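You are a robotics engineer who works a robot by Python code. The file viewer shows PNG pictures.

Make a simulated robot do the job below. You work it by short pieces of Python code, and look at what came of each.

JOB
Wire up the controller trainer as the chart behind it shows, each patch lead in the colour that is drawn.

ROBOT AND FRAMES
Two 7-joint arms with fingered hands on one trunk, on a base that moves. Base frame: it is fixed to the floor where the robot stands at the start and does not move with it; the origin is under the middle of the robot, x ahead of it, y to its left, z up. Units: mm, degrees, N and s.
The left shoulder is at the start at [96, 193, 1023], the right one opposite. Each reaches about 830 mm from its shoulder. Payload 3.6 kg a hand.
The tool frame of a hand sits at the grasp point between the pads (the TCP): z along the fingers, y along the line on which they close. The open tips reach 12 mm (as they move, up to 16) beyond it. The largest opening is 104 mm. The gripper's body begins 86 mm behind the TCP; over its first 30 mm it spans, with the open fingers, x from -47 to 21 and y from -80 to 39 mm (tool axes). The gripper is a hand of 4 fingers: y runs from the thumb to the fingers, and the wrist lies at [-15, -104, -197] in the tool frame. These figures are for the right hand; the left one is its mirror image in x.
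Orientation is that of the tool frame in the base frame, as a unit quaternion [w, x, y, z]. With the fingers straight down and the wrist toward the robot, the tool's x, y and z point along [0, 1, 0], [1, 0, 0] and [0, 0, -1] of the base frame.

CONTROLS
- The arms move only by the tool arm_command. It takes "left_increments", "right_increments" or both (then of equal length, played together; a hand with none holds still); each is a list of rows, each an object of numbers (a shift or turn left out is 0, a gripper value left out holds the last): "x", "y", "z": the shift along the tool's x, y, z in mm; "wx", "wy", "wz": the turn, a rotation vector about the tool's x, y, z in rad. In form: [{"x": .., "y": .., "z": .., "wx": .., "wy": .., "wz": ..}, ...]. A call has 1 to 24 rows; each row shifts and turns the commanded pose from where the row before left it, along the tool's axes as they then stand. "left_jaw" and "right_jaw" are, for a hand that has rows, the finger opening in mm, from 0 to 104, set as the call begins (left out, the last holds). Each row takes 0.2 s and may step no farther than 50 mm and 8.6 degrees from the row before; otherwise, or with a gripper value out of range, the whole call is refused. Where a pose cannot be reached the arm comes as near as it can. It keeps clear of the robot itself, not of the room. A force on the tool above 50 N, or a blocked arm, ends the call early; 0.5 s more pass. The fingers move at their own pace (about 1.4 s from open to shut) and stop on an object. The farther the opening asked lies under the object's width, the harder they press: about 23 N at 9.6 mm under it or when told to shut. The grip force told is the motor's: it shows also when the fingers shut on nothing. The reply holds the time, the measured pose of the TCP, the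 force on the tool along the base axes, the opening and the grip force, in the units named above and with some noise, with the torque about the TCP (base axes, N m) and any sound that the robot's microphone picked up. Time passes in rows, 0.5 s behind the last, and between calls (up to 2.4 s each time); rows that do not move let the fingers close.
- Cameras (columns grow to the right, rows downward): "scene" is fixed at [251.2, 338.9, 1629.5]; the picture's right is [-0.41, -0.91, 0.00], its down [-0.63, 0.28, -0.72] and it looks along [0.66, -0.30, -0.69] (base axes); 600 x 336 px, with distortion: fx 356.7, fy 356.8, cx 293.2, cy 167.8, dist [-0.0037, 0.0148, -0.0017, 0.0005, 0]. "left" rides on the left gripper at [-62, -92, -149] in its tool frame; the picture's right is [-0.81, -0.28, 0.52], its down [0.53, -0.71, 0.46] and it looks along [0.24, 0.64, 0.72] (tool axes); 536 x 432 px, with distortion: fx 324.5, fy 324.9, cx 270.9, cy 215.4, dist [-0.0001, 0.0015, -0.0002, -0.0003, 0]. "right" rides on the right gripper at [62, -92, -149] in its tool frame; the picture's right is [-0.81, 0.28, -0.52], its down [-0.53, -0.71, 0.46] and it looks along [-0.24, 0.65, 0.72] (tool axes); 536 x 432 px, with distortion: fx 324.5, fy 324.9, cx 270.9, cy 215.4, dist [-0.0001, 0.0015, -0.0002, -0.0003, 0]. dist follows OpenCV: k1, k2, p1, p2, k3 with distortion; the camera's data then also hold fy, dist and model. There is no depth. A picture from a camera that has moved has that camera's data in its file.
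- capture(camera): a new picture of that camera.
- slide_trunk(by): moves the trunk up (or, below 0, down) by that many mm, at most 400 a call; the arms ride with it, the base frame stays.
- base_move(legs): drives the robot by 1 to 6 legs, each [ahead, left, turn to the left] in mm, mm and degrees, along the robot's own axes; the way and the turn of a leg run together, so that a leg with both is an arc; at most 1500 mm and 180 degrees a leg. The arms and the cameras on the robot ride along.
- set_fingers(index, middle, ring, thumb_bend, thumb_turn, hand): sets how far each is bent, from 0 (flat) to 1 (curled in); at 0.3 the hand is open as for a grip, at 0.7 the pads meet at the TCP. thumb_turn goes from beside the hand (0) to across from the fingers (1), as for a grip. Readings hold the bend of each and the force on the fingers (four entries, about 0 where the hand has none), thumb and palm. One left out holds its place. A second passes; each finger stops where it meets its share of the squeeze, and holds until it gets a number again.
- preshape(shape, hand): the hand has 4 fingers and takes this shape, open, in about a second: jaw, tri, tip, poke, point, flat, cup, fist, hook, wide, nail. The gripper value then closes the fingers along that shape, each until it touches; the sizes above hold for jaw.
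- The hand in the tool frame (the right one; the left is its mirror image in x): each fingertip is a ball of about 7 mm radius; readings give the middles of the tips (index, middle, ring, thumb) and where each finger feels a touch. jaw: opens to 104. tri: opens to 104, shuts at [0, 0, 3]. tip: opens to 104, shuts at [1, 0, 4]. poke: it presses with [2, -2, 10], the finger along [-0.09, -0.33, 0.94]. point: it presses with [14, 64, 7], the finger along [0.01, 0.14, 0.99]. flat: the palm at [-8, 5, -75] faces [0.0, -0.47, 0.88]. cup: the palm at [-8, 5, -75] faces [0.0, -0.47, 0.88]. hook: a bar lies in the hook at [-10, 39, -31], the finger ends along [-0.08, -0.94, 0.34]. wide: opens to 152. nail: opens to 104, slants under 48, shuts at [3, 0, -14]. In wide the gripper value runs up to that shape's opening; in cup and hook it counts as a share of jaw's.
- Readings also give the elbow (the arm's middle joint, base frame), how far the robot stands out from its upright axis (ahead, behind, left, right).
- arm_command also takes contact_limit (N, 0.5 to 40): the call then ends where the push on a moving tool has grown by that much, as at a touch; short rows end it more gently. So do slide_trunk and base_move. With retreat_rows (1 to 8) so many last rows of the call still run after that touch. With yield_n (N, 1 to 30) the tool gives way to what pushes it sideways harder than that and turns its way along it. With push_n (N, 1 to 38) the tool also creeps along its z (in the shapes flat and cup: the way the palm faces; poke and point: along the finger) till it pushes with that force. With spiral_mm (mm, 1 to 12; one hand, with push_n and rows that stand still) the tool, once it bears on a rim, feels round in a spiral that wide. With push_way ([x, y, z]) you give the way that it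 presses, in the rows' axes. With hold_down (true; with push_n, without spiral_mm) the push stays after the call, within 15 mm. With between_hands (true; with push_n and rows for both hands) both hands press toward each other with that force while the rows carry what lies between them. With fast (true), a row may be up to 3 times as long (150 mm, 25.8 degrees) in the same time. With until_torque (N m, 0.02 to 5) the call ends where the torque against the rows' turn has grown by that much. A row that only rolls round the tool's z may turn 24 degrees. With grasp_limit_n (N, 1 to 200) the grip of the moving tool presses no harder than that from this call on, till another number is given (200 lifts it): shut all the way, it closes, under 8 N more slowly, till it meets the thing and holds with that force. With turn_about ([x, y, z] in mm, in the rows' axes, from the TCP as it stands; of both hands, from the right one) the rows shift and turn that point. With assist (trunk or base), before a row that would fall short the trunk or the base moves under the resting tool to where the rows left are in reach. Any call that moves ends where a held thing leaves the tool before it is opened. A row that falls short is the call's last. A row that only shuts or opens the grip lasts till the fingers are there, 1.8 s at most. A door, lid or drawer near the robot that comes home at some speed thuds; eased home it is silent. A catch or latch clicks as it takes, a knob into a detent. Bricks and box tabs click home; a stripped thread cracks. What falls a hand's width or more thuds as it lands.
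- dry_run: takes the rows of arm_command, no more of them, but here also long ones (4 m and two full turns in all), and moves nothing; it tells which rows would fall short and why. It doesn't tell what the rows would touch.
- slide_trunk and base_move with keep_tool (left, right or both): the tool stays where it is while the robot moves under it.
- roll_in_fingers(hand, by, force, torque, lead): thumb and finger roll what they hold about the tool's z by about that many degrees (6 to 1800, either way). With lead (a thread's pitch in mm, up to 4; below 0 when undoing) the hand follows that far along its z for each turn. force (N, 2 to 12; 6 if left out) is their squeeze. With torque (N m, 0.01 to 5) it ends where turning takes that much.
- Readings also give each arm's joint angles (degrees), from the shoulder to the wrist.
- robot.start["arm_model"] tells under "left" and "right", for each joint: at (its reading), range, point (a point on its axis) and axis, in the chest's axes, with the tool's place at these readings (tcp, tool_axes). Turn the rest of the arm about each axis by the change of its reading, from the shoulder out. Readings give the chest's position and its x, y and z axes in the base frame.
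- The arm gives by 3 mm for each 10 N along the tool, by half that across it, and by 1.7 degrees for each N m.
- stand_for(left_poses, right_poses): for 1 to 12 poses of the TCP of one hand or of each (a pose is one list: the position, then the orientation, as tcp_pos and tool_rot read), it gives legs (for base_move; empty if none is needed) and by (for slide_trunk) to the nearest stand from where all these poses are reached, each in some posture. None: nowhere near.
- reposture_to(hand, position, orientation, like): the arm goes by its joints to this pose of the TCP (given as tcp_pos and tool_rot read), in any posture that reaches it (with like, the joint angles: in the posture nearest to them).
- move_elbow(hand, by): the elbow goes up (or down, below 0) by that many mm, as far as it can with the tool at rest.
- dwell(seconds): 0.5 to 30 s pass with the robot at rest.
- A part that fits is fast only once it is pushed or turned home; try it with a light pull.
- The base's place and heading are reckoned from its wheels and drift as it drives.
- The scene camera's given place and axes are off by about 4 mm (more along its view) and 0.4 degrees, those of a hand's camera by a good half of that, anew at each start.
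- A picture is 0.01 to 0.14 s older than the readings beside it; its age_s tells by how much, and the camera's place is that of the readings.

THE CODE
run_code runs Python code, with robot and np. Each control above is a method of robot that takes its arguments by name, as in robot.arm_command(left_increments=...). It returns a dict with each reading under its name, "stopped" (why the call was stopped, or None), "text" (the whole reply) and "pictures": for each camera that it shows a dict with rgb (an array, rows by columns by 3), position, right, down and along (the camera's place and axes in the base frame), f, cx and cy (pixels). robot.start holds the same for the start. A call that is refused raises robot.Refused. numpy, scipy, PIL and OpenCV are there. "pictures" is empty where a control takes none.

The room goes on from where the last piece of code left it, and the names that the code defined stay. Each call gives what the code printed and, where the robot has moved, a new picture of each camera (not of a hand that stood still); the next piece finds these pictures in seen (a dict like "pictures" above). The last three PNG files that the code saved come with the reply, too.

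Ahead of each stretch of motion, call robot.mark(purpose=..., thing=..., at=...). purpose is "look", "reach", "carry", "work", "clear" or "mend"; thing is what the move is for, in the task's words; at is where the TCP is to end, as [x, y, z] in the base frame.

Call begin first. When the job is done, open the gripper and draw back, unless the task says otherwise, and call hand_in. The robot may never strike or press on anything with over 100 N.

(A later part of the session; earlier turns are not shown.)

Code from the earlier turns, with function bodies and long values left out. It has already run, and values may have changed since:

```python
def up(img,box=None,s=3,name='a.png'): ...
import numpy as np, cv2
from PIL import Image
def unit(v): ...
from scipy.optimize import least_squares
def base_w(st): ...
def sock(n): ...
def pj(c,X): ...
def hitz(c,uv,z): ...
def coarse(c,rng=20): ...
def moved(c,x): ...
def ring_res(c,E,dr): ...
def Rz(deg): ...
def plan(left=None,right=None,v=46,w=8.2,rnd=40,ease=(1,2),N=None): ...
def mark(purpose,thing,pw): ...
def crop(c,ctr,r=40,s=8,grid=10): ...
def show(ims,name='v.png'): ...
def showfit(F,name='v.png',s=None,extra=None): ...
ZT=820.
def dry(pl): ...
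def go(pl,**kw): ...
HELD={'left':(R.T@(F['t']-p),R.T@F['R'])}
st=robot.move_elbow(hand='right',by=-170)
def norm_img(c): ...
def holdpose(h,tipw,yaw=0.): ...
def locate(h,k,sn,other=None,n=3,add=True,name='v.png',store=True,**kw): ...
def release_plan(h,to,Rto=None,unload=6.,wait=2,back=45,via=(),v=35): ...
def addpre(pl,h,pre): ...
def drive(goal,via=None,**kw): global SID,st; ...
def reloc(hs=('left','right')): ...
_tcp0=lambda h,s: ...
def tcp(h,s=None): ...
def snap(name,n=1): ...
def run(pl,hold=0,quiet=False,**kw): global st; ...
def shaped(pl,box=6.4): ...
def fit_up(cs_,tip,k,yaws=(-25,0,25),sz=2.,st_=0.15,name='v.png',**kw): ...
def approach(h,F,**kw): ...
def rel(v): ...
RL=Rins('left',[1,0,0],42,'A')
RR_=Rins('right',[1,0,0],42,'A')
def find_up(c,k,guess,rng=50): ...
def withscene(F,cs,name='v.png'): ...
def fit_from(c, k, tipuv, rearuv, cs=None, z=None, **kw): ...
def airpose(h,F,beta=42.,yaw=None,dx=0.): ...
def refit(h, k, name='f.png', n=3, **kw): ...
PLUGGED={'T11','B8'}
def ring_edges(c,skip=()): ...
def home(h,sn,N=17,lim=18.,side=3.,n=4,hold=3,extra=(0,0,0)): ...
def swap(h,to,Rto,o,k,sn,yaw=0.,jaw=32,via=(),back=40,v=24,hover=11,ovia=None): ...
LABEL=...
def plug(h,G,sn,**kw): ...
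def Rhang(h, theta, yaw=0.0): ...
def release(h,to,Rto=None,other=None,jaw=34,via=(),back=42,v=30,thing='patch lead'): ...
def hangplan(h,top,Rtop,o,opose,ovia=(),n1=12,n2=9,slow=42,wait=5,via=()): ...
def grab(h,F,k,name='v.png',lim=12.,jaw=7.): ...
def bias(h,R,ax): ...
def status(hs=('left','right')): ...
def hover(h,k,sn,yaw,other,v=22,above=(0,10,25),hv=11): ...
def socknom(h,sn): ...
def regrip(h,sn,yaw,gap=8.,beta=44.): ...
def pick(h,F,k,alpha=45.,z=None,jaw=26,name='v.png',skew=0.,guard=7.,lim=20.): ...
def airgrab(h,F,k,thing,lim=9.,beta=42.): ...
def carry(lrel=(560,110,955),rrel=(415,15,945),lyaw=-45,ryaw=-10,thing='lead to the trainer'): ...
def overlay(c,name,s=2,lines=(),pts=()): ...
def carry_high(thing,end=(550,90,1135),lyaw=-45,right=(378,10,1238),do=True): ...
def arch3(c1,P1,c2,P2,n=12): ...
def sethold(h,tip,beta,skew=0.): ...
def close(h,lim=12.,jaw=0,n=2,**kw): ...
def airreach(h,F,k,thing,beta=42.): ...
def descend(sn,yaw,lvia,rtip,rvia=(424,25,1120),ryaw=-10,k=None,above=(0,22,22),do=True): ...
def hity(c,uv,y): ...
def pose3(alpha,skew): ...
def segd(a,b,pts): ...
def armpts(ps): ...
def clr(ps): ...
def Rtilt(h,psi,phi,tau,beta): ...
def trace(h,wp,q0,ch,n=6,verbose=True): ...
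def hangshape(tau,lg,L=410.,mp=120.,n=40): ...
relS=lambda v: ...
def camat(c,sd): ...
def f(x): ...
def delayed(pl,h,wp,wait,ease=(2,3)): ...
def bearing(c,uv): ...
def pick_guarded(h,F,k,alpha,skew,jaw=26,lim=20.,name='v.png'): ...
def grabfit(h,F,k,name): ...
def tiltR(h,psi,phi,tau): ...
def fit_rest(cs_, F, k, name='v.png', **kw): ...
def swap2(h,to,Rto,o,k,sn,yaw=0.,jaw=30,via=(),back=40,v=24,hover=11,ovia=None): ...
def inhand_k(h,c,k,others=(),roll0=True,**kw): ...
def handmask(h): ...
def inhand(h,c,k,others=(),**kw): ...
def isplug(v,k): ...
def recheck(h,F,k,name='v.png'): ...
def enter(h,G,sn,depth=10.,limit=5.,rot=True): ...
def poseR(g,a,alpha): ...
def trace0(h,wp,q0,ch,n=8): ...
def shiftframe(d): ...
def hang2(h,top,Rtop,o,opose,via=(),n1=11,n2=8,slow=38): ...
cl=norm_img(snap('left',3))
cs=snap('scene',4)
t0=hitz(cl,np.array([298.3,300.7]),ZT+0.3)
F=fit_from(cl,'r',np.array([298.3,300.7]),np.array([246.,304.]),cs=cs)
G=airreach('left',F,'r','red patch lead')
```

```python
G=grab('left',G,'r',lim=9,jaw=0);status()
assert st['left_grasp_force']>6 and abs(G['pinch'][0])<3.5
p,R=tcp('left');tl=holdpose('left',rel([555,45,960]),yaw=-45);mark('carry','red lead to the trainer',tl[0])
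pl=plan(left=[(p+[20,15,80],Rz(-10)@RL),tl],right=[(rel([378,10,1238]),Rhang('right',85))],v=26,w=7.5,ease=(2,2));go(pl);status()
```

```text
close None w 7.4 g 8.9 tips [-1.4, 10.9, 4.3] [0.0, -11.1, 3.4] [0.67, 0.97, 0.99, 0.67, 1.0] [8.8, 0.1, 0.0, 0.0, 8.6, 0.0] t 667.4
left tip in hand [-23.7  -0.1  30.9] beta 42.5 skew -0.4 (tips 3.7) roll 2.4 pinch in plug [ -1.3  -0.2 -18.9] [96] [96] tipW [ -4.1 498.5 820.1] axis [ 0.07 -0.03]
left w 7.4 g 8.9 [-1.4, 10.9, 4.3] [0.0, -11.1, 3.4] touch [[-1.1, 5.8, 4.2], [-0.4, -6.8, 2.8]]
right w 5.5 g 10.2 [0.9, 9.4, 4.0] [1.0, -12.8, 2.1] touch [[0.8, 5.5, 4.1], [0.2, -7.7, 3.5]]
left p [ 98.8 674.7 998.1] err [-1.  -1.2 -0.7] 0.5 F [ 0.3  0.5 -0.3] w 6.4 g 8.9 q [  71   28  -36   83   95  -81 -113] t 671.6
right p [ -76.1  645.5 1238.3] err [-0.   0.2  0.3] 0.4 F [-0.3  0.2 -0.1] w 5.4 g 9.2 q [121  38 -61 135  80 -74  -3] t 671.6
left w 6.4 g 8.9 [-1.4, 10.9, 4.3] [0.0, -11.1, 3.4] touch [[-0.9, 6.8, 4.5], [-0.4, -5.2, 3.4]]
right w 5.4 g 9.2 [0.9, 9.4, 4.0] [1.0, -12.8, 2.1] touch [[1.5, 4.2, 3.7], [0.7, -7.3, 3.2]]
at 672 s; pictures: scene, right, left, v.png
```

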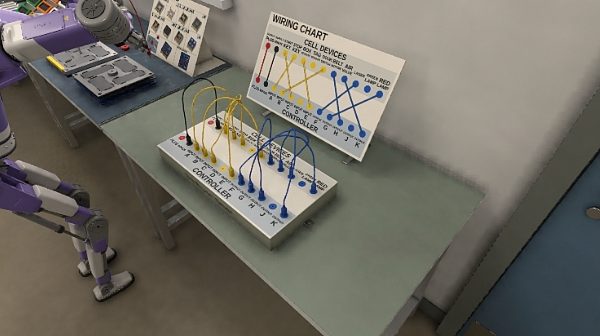

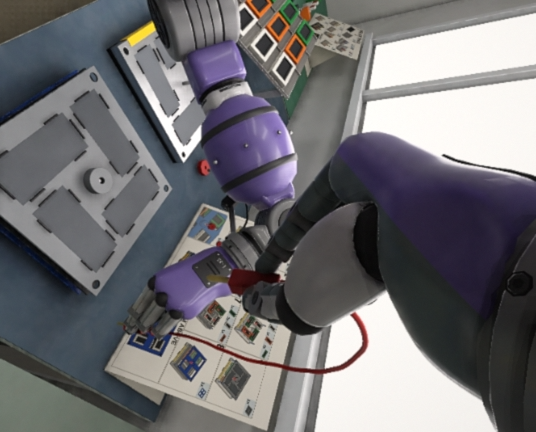

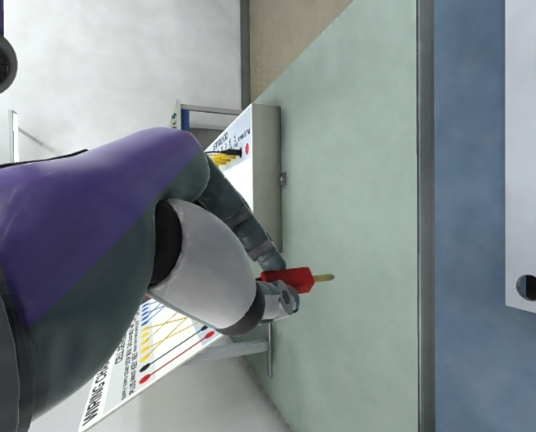

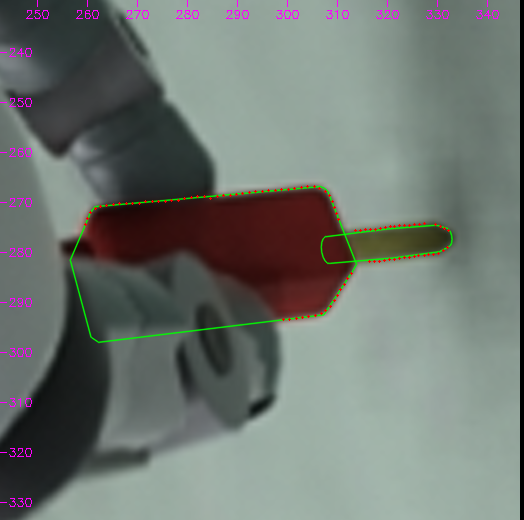

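```python
print(LABEL['T0'],LABEL['B0']);mark('carry','red lead to socket '+LABEL['T0'],holdpose('left',sock('T0')+[0,0,11],yaw=-45)[0])
drive([-524,278,0]);reloc();status();print(tcp('left')[0].round(),tcp('right')[0].round())
```

```text
SUPPLY PLUS PLUS
drive None [-522.2  275.     0.2] t 675.6 []
left (4, array([ 0.4,  4.7, -0.7, -0.4,  0.7,  7.7]), np.float64(0.11))
no rings
right None
{20: array([1021.93,  130.21,  -73.61])} chi [1.1]
base [-520.2  275.9    0.6]
left w 6.4 g 9.2 [-1.4, 10.9, 4.3] [0.0, -11.1, 3.4] touch [[-0.5, 5.7, 4.4], [0.0, -5.1, 2.9]]
right w 6.2 g 9.2 [0.9, 9.4, 4.0] [1.2, -13.1, 2.9] touch [[0.9, 4.7, 4.1], [1.1, -7.1, 2.9]]
[  29.  327. 1000.] [-142.  288. 1240.]
at 676 s; pictures: scene, right, left
```

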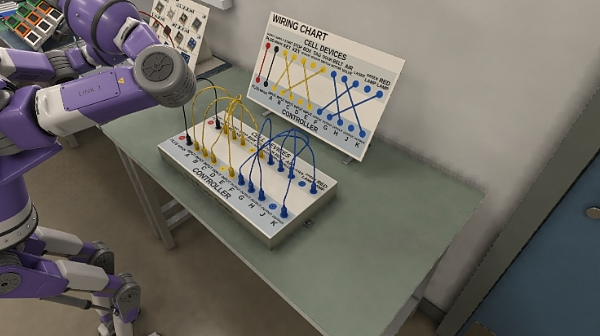

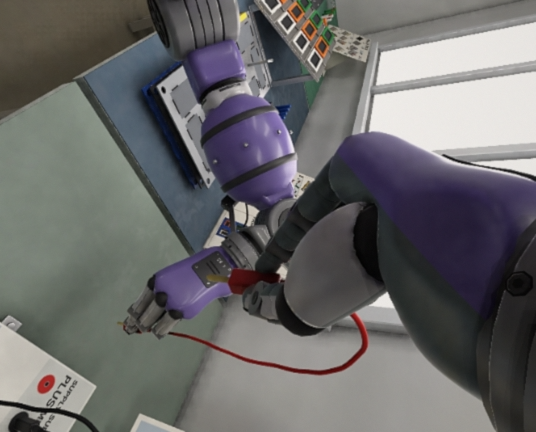

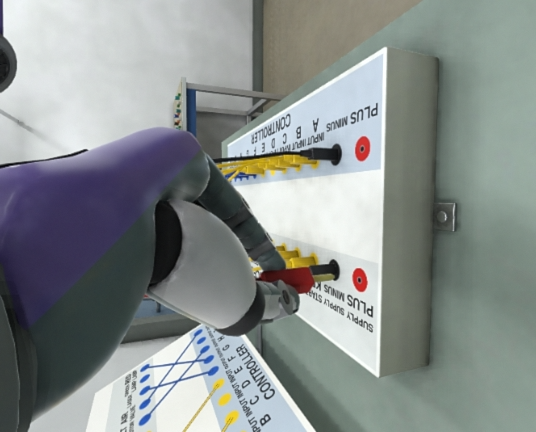

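```python
G=descend('T0',-50,[],(-96,280,945),rvia=(426,20,1120),above=(0,24,24))
```

```text
left tip in hand [-24.8  -0.5  30.2] beta 45.1 skew -1.2 (tips 3.0) roll 1.3 pinch in plug [ -1.7  -0.4 -19. ] [78] [103] tipW [ 30.6 325.3 960.9] axis [-0.03  0.04]
right tip in hand [26.4 -2.3 29. ] beta 48.8 skew -2.3 (tips -1.1) roll -1.8 pinch in plug [ -2.6  -0.9 -19.3] [77] [86] tipW [-143.4  285.4 1200.4] axis [-0.15 -0.04]
N 13
left p [ 58.2 246.1 928.3] err [ 0.5  0.9 -1.6] 0.3 F [-0.4  0.4 -0.3] w 6.4 g 8.9 q [  73   12  -41   58   92  -79 -133] t 679.1
right p [-100.9  281.2  982.8] err [-0.6 -0.4 -1.2] 0.2 F [-0.6 -0.8 -0.4] w 6.2 g 9.4 q [ 84  40 -92 139   6 -68  12] t 679.1
left w 6.4 g 8.9 [-1.4, 10.9, 4.3] [0.0, -11.1, 3.4] touch [[-1.3, 6.4, 4.0], [-0.4, -6.6, 3.2]]
right w 6.2 g 9.4 [0.9, 9.4, 4.0] [1.2, -13.1, 2.9] touch [[1.3, 5.3, 4.2], [1.1, -7.4, 3.1]]
left tip in hand [-24.5   0.5  31.8] beta 44.3 skew -0.6 (tips 3.6) roll 3.4 pinch in plug [ -2.6  -0.9 -20. ] [71, 46] [102, 49] tipW [ 59.9 240.1 890.7] axis [ 0.   -0.02]
  rings 3 own ring seen True rms 0.14 socket shift [ 0.  -0.2  1.1] tip-socket [-0.14 -1.75  9.5 ] tilt 1.2
at 679 s; pictures: scene, right, left, v.png
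```

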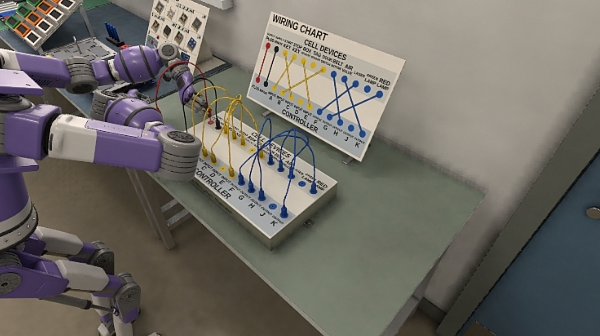

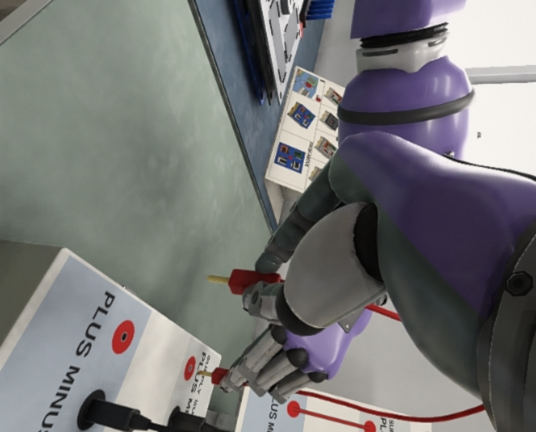

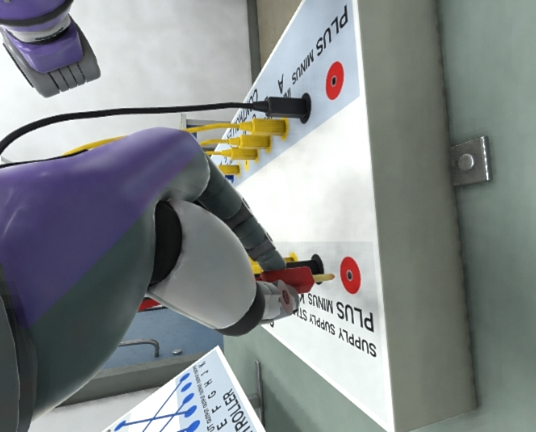

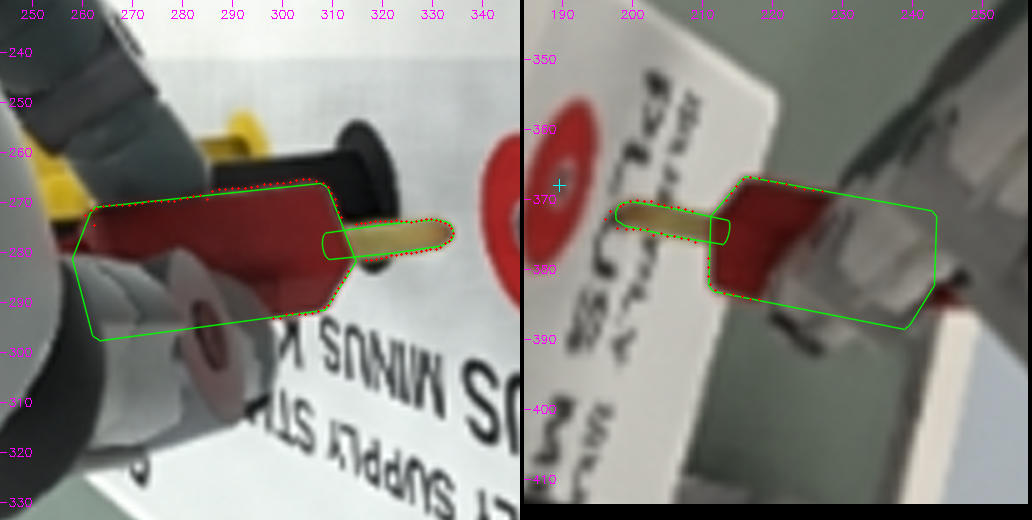

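```python
HELD['left']=(G['th'],G['Rh']);p,R=tcp('left');hd=unit(np.r_[R[:2,2],0])
ok=plug('left',G,'T0',extra=0.3*hd);print(ok);status()
```

```text
tip now [ 0.1  0.3 -8.7] rings 2 F [ 0.5 -0.5  1.9] w 6.4 9.0 t 680.6
None ['heard: snap']
moved [  2.3  -0.  -10.4] turn 0.5 F [-2.5  0.5 14.9] T [-0.08  0.03  0.02] w 6.1 18.0 [-1.4, 10.9, 4.3] [0.7, -8.7, 2.2] t 682.3
True
left w 6.1 g 18.0 [-1.4, 10.9, 4.3] [0.7, -8.7, 2.2] touch [[-0.4, 7.3, 3.9], [0.0, -3.9, 1.8]]
right w 6.2 g 9.2 [0.9, 9.4, 4.0] [1.2, -13.1, 2.9] touch [[1.2, 4.9, 3.7], [0.7, -7.2, 3.0]]
at 682 s; pictures: scene, left, v.png
```

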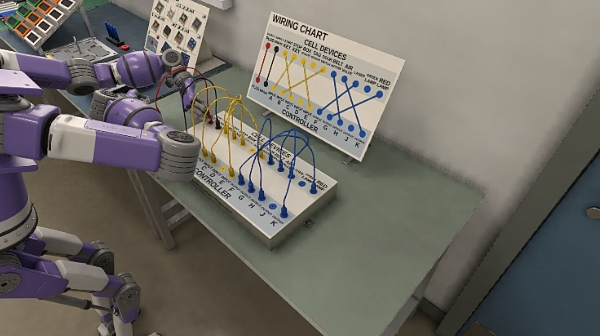

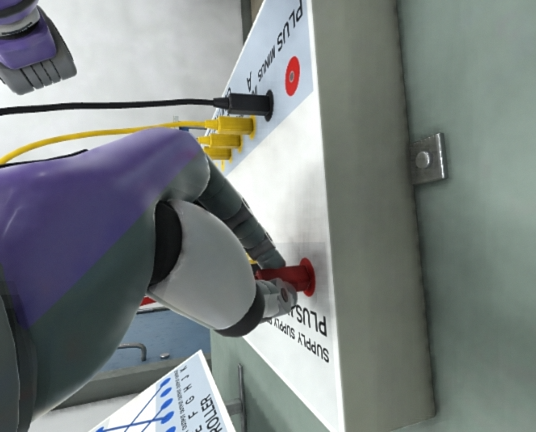

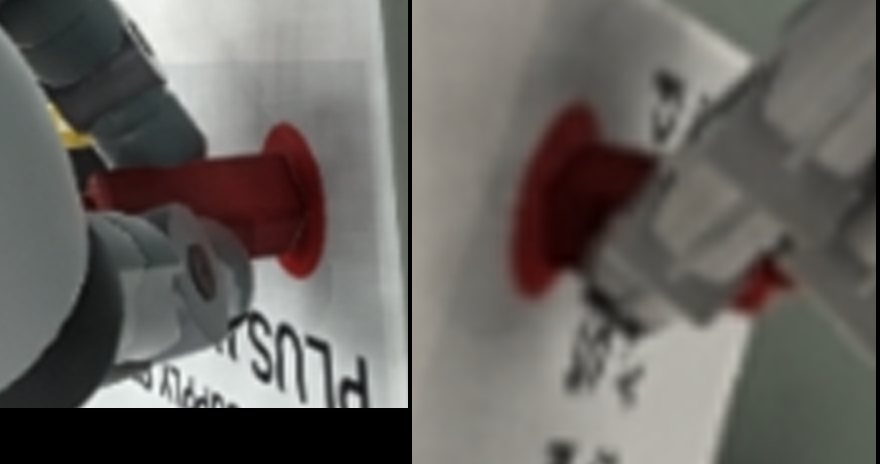

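```python
def pnp(c,skip=(),docoarse=True,sp=8.,sr=10.,nmin=1):
    c0=c
    if docoarse:
        sh,sc=coarse(c);c=moved(c,np.r_[-sh,0,0,0])
    x=np.r_[c['pos']-c0['pos'],np.zeros(7)]
    for it in range(3):
        E=ring_edges(moved(c0,x),skip)
        if len(E)<nmin: return None
        f=lambda x:np.r_[ring_res(moved(c0,x),E,x[6:]),x[:3]/sp*0.5,x[3:6]/sr*0.5,x[6:]*0.5]
        r=least_squares(f,x,loss='soft_l1',f_scale=0.3);x=r.x
    c=moved(c0,x);c['E']=E;c['x']=x;c['rms']=np.sqrt(np.mean(ring_res(c,E,x[6:])**2));return c
Gr=inhand('right',norm_img(snap('right',3)),'r',store=False,rngs=(4,3,2,1.5));showfit(Gr,'g.png')
assert abs(Gr['th']-HELD['right'][0]).max()<4
HELD['right']=(Gr['th'],Gr['Rh'])
pre,wp=release_plan('left',[65,355,945],Rz(-45)@RL,back=40);tg=holdpose('right',sock('B0')+[0,0,11],yaw=0)
pl=plan(left=wp,right=[(tg[0]+[-25,12,40],tg[1]),(tg[0]+[-3,0,22],tg[1]),tg],v=24,rnd=25,ease=(1,3));assert dry(pl)
mark('carry','lead to socket '+LABEL['B0'],tg[0]);run(addpre(pl,'left',pre),hold=1,left_jaw=30)
G=locate('right','r','B0',other='left',store=False,add=False,rngs=(4,3,2,1.5));status()
for c in G['cs']:
    uv=pj(c,G['s']);print(uv)
ims=[]
for c in G['cs']:
    uv=pj(c,G['s']);im,f=crop(c,uv,r=24,s=10);q=f(uv);im=im.astype('u1');cv2.drawMarker(im,(int(q[0]),int(q[1])),(0,255,255),cv2.MARKER_CROSS,11,1);ims.append(im)
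show(ims,'h.png')
```

```text
right tip in hand [25.7 -2.1 29.9] beta 47.6 skew -2.0 (tips -0.6) roll -1.2 pinch in plug [ -2.9  -0.9 -19.4] [94] [102] tipW [-98.5 280.  943.9] axis [0.02 0.01]
left p [ 64.3 353.2 944.6] err [-0.7 -1.8 -0.4] 0.8 F [ 0.1  0.4 -0.4] w 31.7 g 0.1 q [  73   23  -36   63   93  -85 -130] t 685.1
right p [-62.1 244.5 931.2] err [2.6 1.8 1. ] 0.1 F [-0.2 -0.1  0.2] w 5.3 g 9.3 q [ 83  50 -94 127  10 -38   3] t 685.1
right tip in hand [25.3 -2.2 31.1] beta 47.7 skew -2.8 (tips -0.2) roll -1.6 pinch in plug [ -3.6  -0.9 -20.2] [85, 57] [94, 64] tipW [-55.8 241.5 891.3] axis [ 0.   -0.02]
  rings 1 own ring seen True rms 0.11 socket shift [-0.3  0.2  0.1] tip-socket [ 4.46 -0.66 11.14] tilt 1.1
left w 31.7 g 0.1 [-0.4, 21.6, 3.9] [1.1, -21.5, 2.1] touch None
right w 5.3 g 9.3 [0.9, 9.4, 4.0] [0.1, -12.1, 3.4] touch [[0.3, 4.0, 4.2], [1.1, -8.4, 2.3]]
[188.16 271.2 ]
[289.21 117.3 ]
at 685 s; pictures: scene, right, left, g.png, v.png, h.png
```

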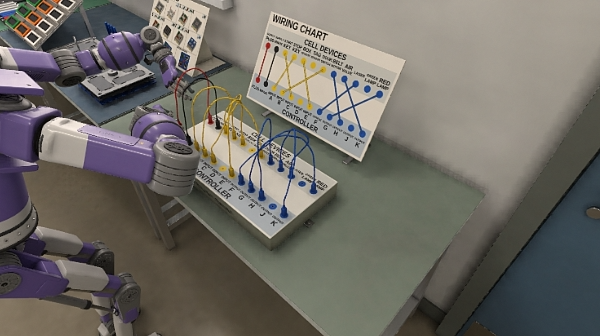

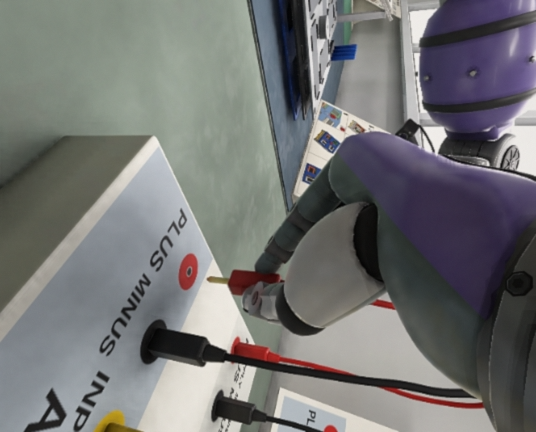

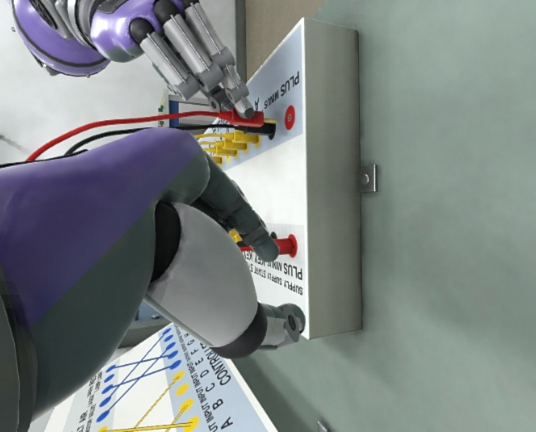

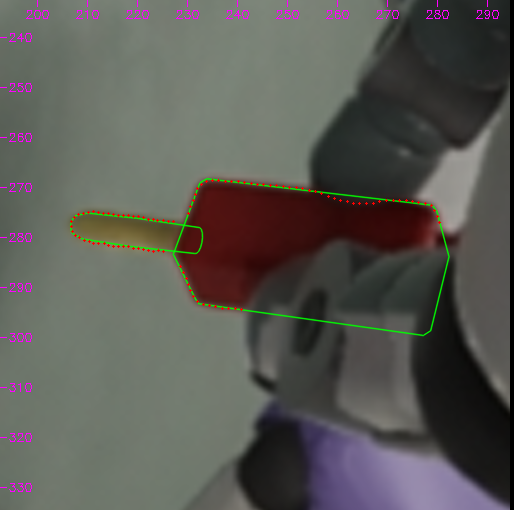

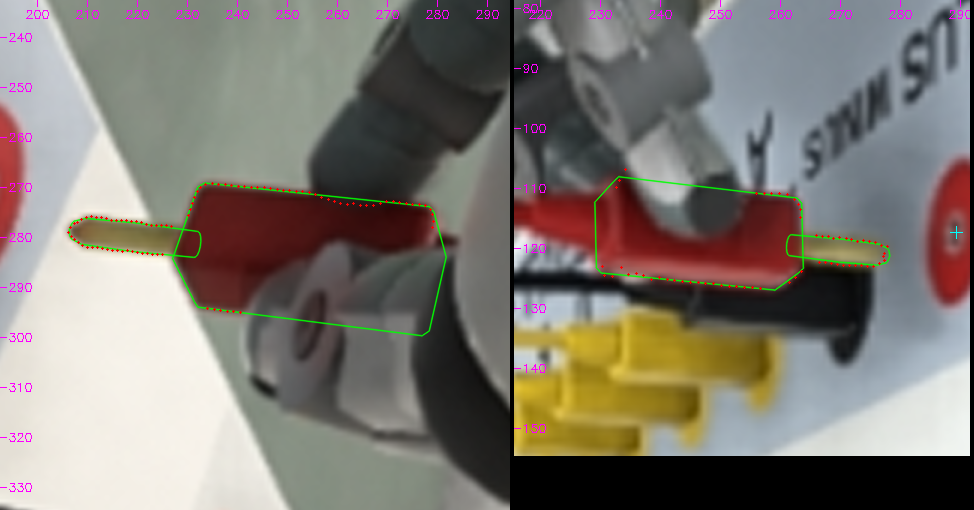

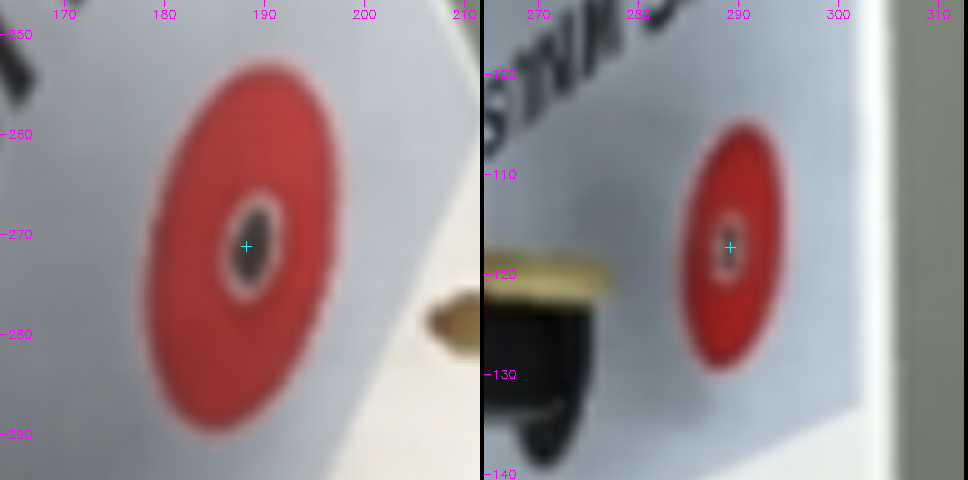

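```python
HELD['right']=(G['th'],G['Rh']);p,R=tcp('right');hd=unit(np.r_[R[:2,2],0])
ok=plug('right',G,'B0',extra=0.5*hd);print(ok);status()
```

```text
tip now [ -0.5   0.9 -11.2] rings None F [-0.4  0.6  2.6] w 6.3 19.0 t 686.8
None ['heard: snap']
moved [-0.9 -0.9 -8.4] turn 0.9 F [-0.4  0.6 14.6] T [ 0.06 -0.01 -0.04] w 5.1 18.3 [0.7, 9.6, 4.1] [-0.7, -11.2, 1.9] t 688.5
True
left w 31.7 g 0.1 [-0.4, 21.6, 3.9] [1.1, -21.5, 2.1] touch None
right w 5.1 g 18.3 [0.7, 9.6, 4.1] [-0.7, -11.2, 1.9] touch [[0.7, 4.7, 3.9], [-1.0, -6.9, 3.6]]
at 689 s; pictures: scene, right, v.png
```

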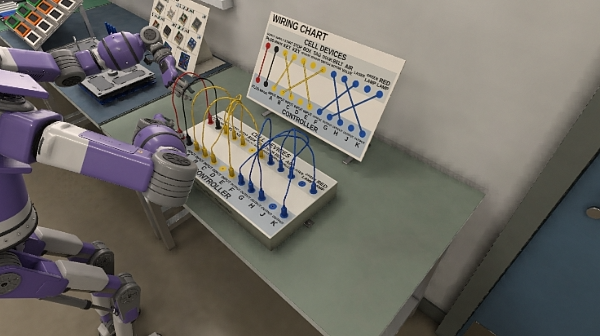

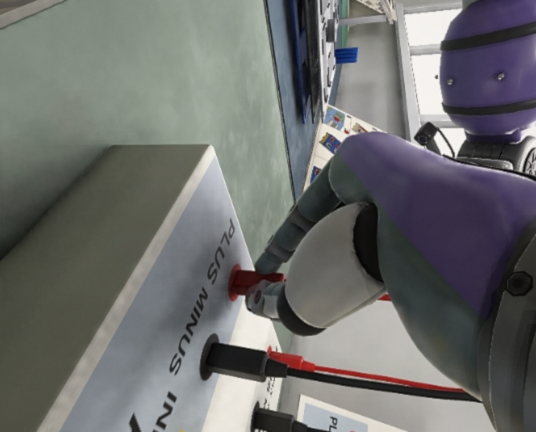

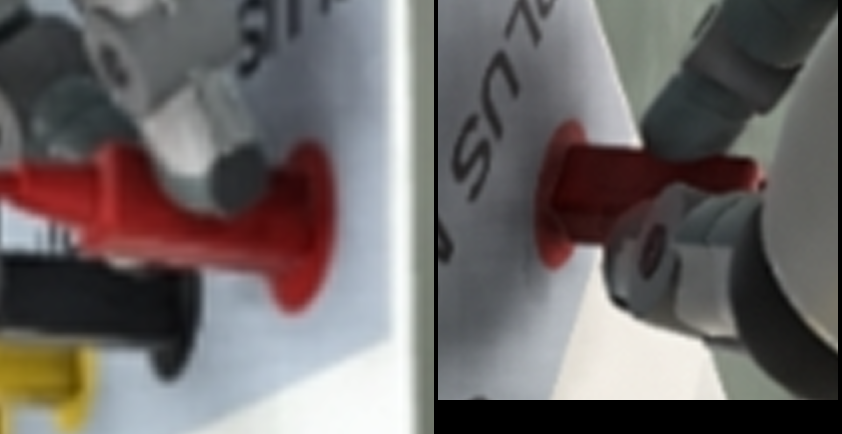

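```python
b=base_w(st)
release('right',rel([398,-25,945]),Rz(b[2])@RR_,jaw=32,other=[(np.array([40,395,985.]),Rz(-35)@RL)],thing='red lead')
assert not st['stopped']
FIN1=(norm_img(snap('left',3)),norm_img(snap('right',3)))
mark('clear','controller trainer',tcp('right')[0]-[200,0,0])
drive([b[0]-200,b[1],b[2]]);print(tcp('left')[0].round(),tcp('right')[0].round())
FIN2=(norm_img(snap('left',4)),norm_img(snap('right',4)),snap('scene',6))
up(FIN2[2]['rgb'],(150,0,420,250),s=4,name='a.png');up(FIN1[1]['rgb'].astype('u1'),None,s=2,name='b.png');up(FIN1[0]['rgb'].astype('u1'),None,s=2,name='c.png')
```

```text
left p [ 41.6 393.8 982.5] err [ 1.6 -1.2 -2.5] 0.2 F [-0.5 -0.8 -0.5] w 31.7 g 0.0 q [  67   34  -32   82   95  -80 -114] t 690.6
right p [-122.9  254.8  944. ] err [-0.9 -0.3 -1. ] 0.6 F [ 0.4 -0.2 -0.1] w 34.3 g 0.0 q [ 83  50 -93 138  17 -51   2] t 690.6
drive None [-727.1  271.4    0.2] t 692.6 []
[-162.  392.  983.] [-326.  254.  944.]
at 693 s; pictures: scene, right, left, a.png, b.png, c.png
```

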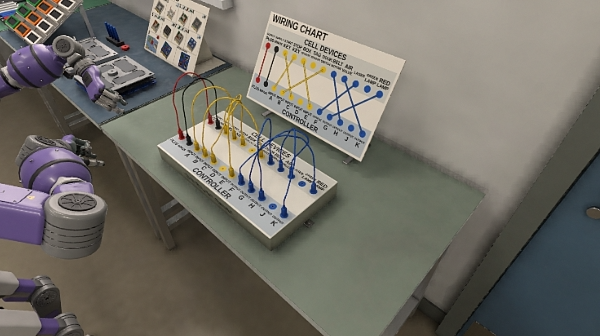

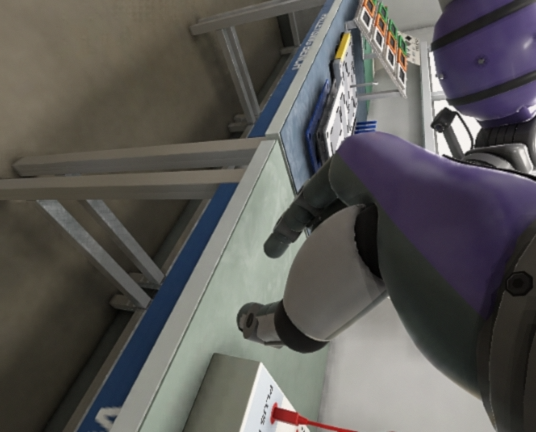

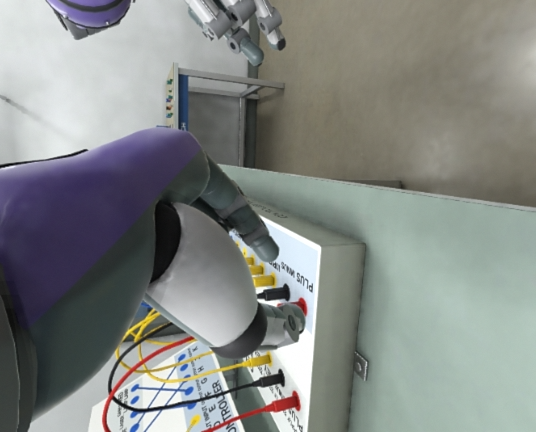

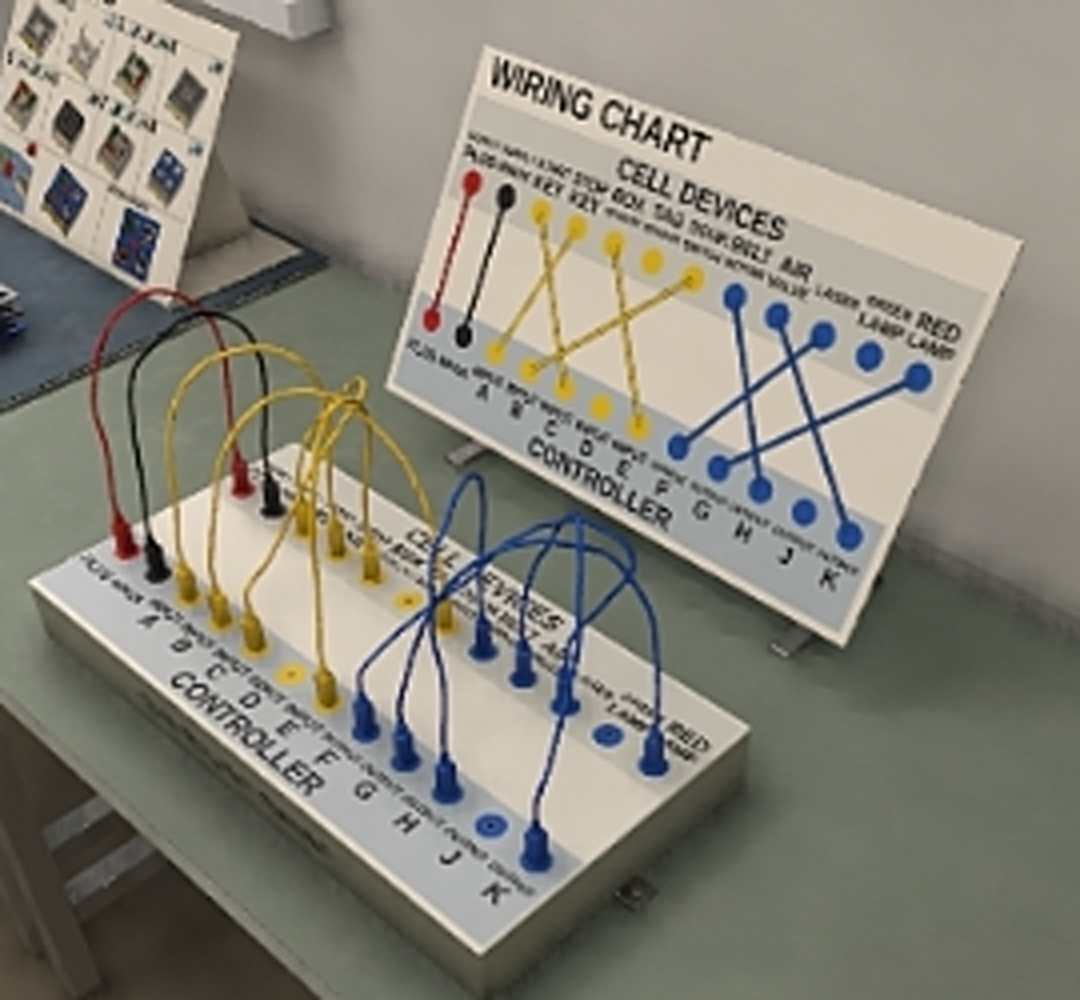

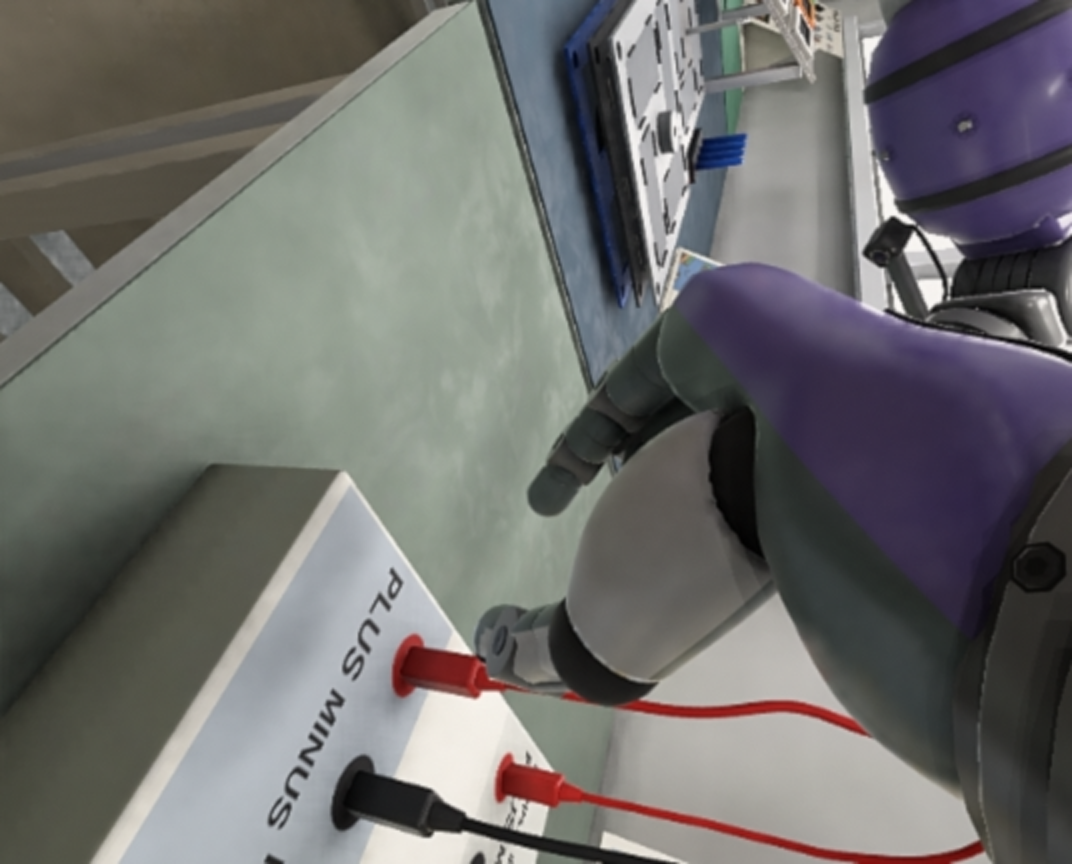

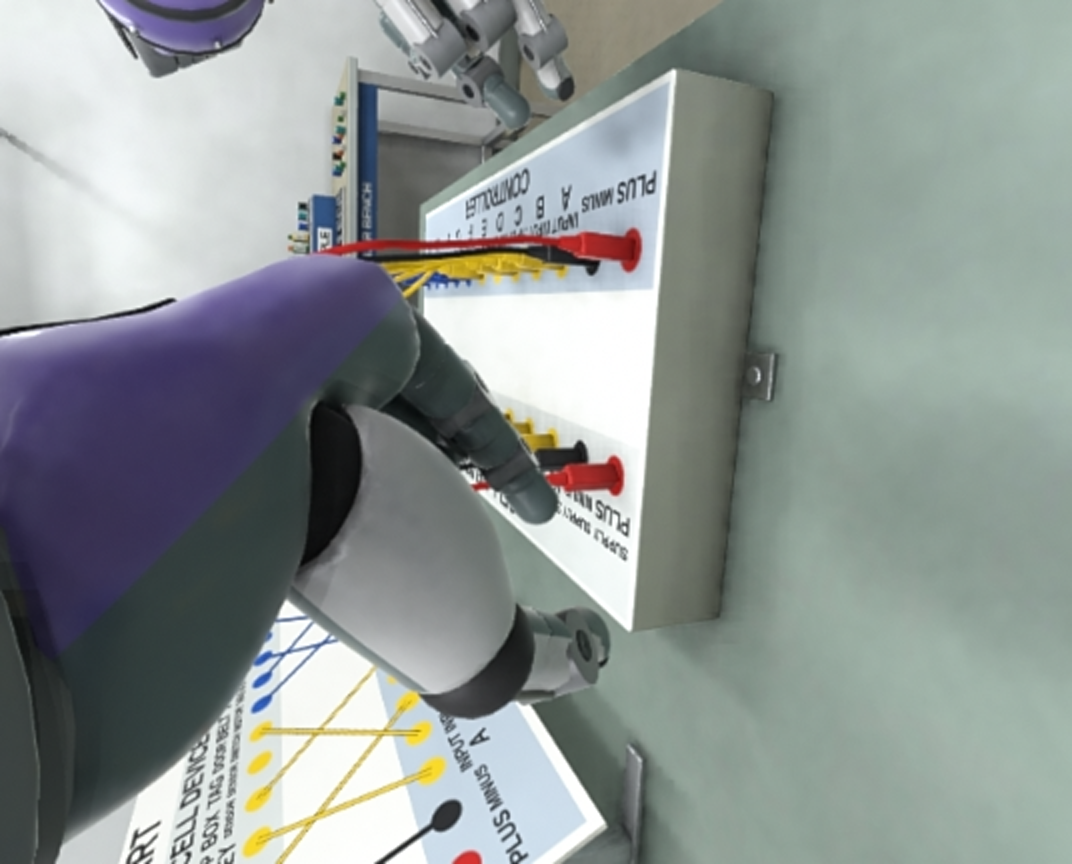

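```python
cs=FIN2[2];csP=pnp(cs,docoarse=False,sp=6.,sr=6.,nmin=2) or cs
print(sorted(PLUGGED),len(PLUGGED),[e[0] for e in csP.get('E',[])])
s=6;box=(165,105,335,228);im=cv2.resize(cs['rgb'][box[1]:box[3],box[0]:box[2]].astype('u1'),None,fx=s,fy=s,interpolation=cv2.INTER_CUBIC)
for sn in PLUGGED:
    for dz,col in((0,(0,255,0)),(29,(255,0,255))):
        q=(pj(csP,sock(sn)+[0,0,dz])-box[:2]+0.5)*s-0.5;cv2.drawMarker(im,(int(round(q[0])),int(round(q[1]))),col,cv2.MARKER_CROSS,7,1)
Image.fromarray(im).save('a.png')
s0=robot.start['pictures']['scene']['rgb']
show([cv2.resize(x[:170,:420].astype('u1'),None,fx=2,fy=2,interpolation=cv2.INTER_CUBIC) for x in(s0,cs['rgb'])],'b.png');status()
```

```text
['B0', 'B1', 'B11', 'B2', 'B3', 'B4', 'B6', 'B7', 'B8', 'B9', 'T0', 'T1', 'T11', 'T2', 'T3', 'T4', 'T6', 'T7', 'T8', 'T9'] 20 ['T5', 'T10', 'B5', 'B10']
left w 31.7 g 0.1 [-0.4, 21.6, 3.9] [1.1, -21.5, 2.1] touch None
right w 34.3 g 0.1 [0.3, 23.7, 3.3] [0.0, -23.5, 3.2] touch None
at 693 s; pictures: a.png, b.png
```

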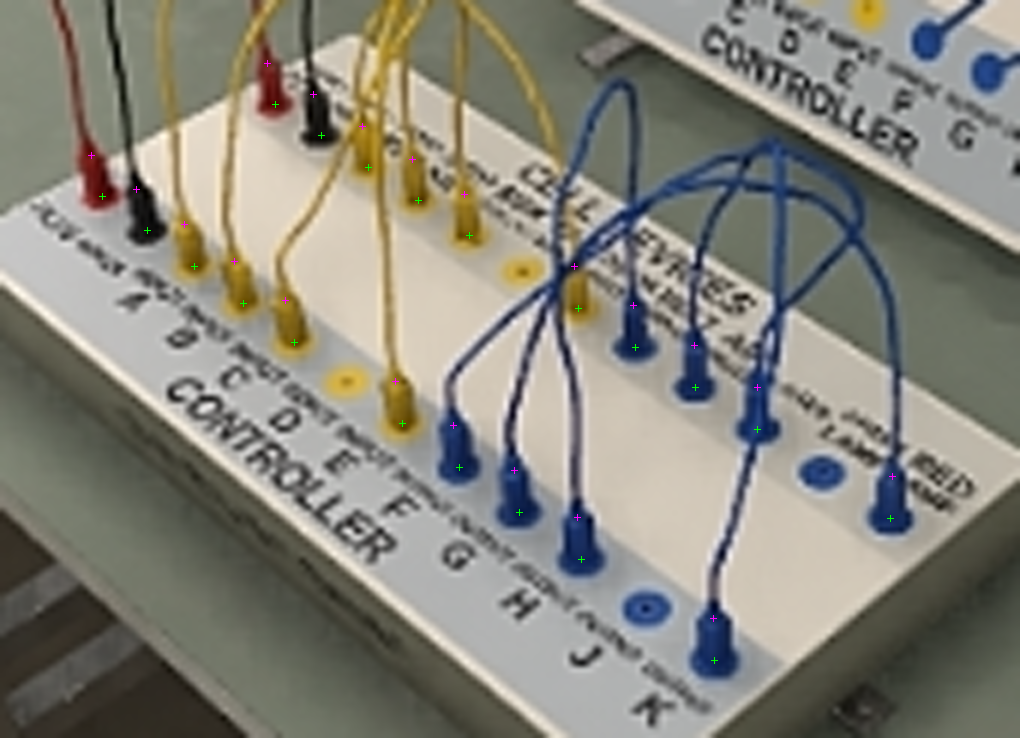

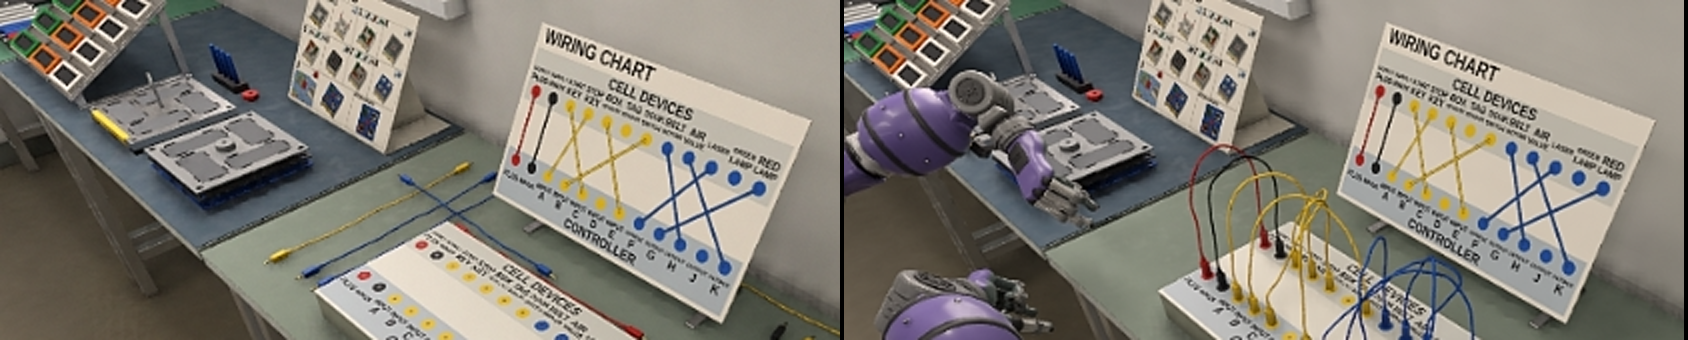

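Request:
hand_in()

```text
Handed in.
```

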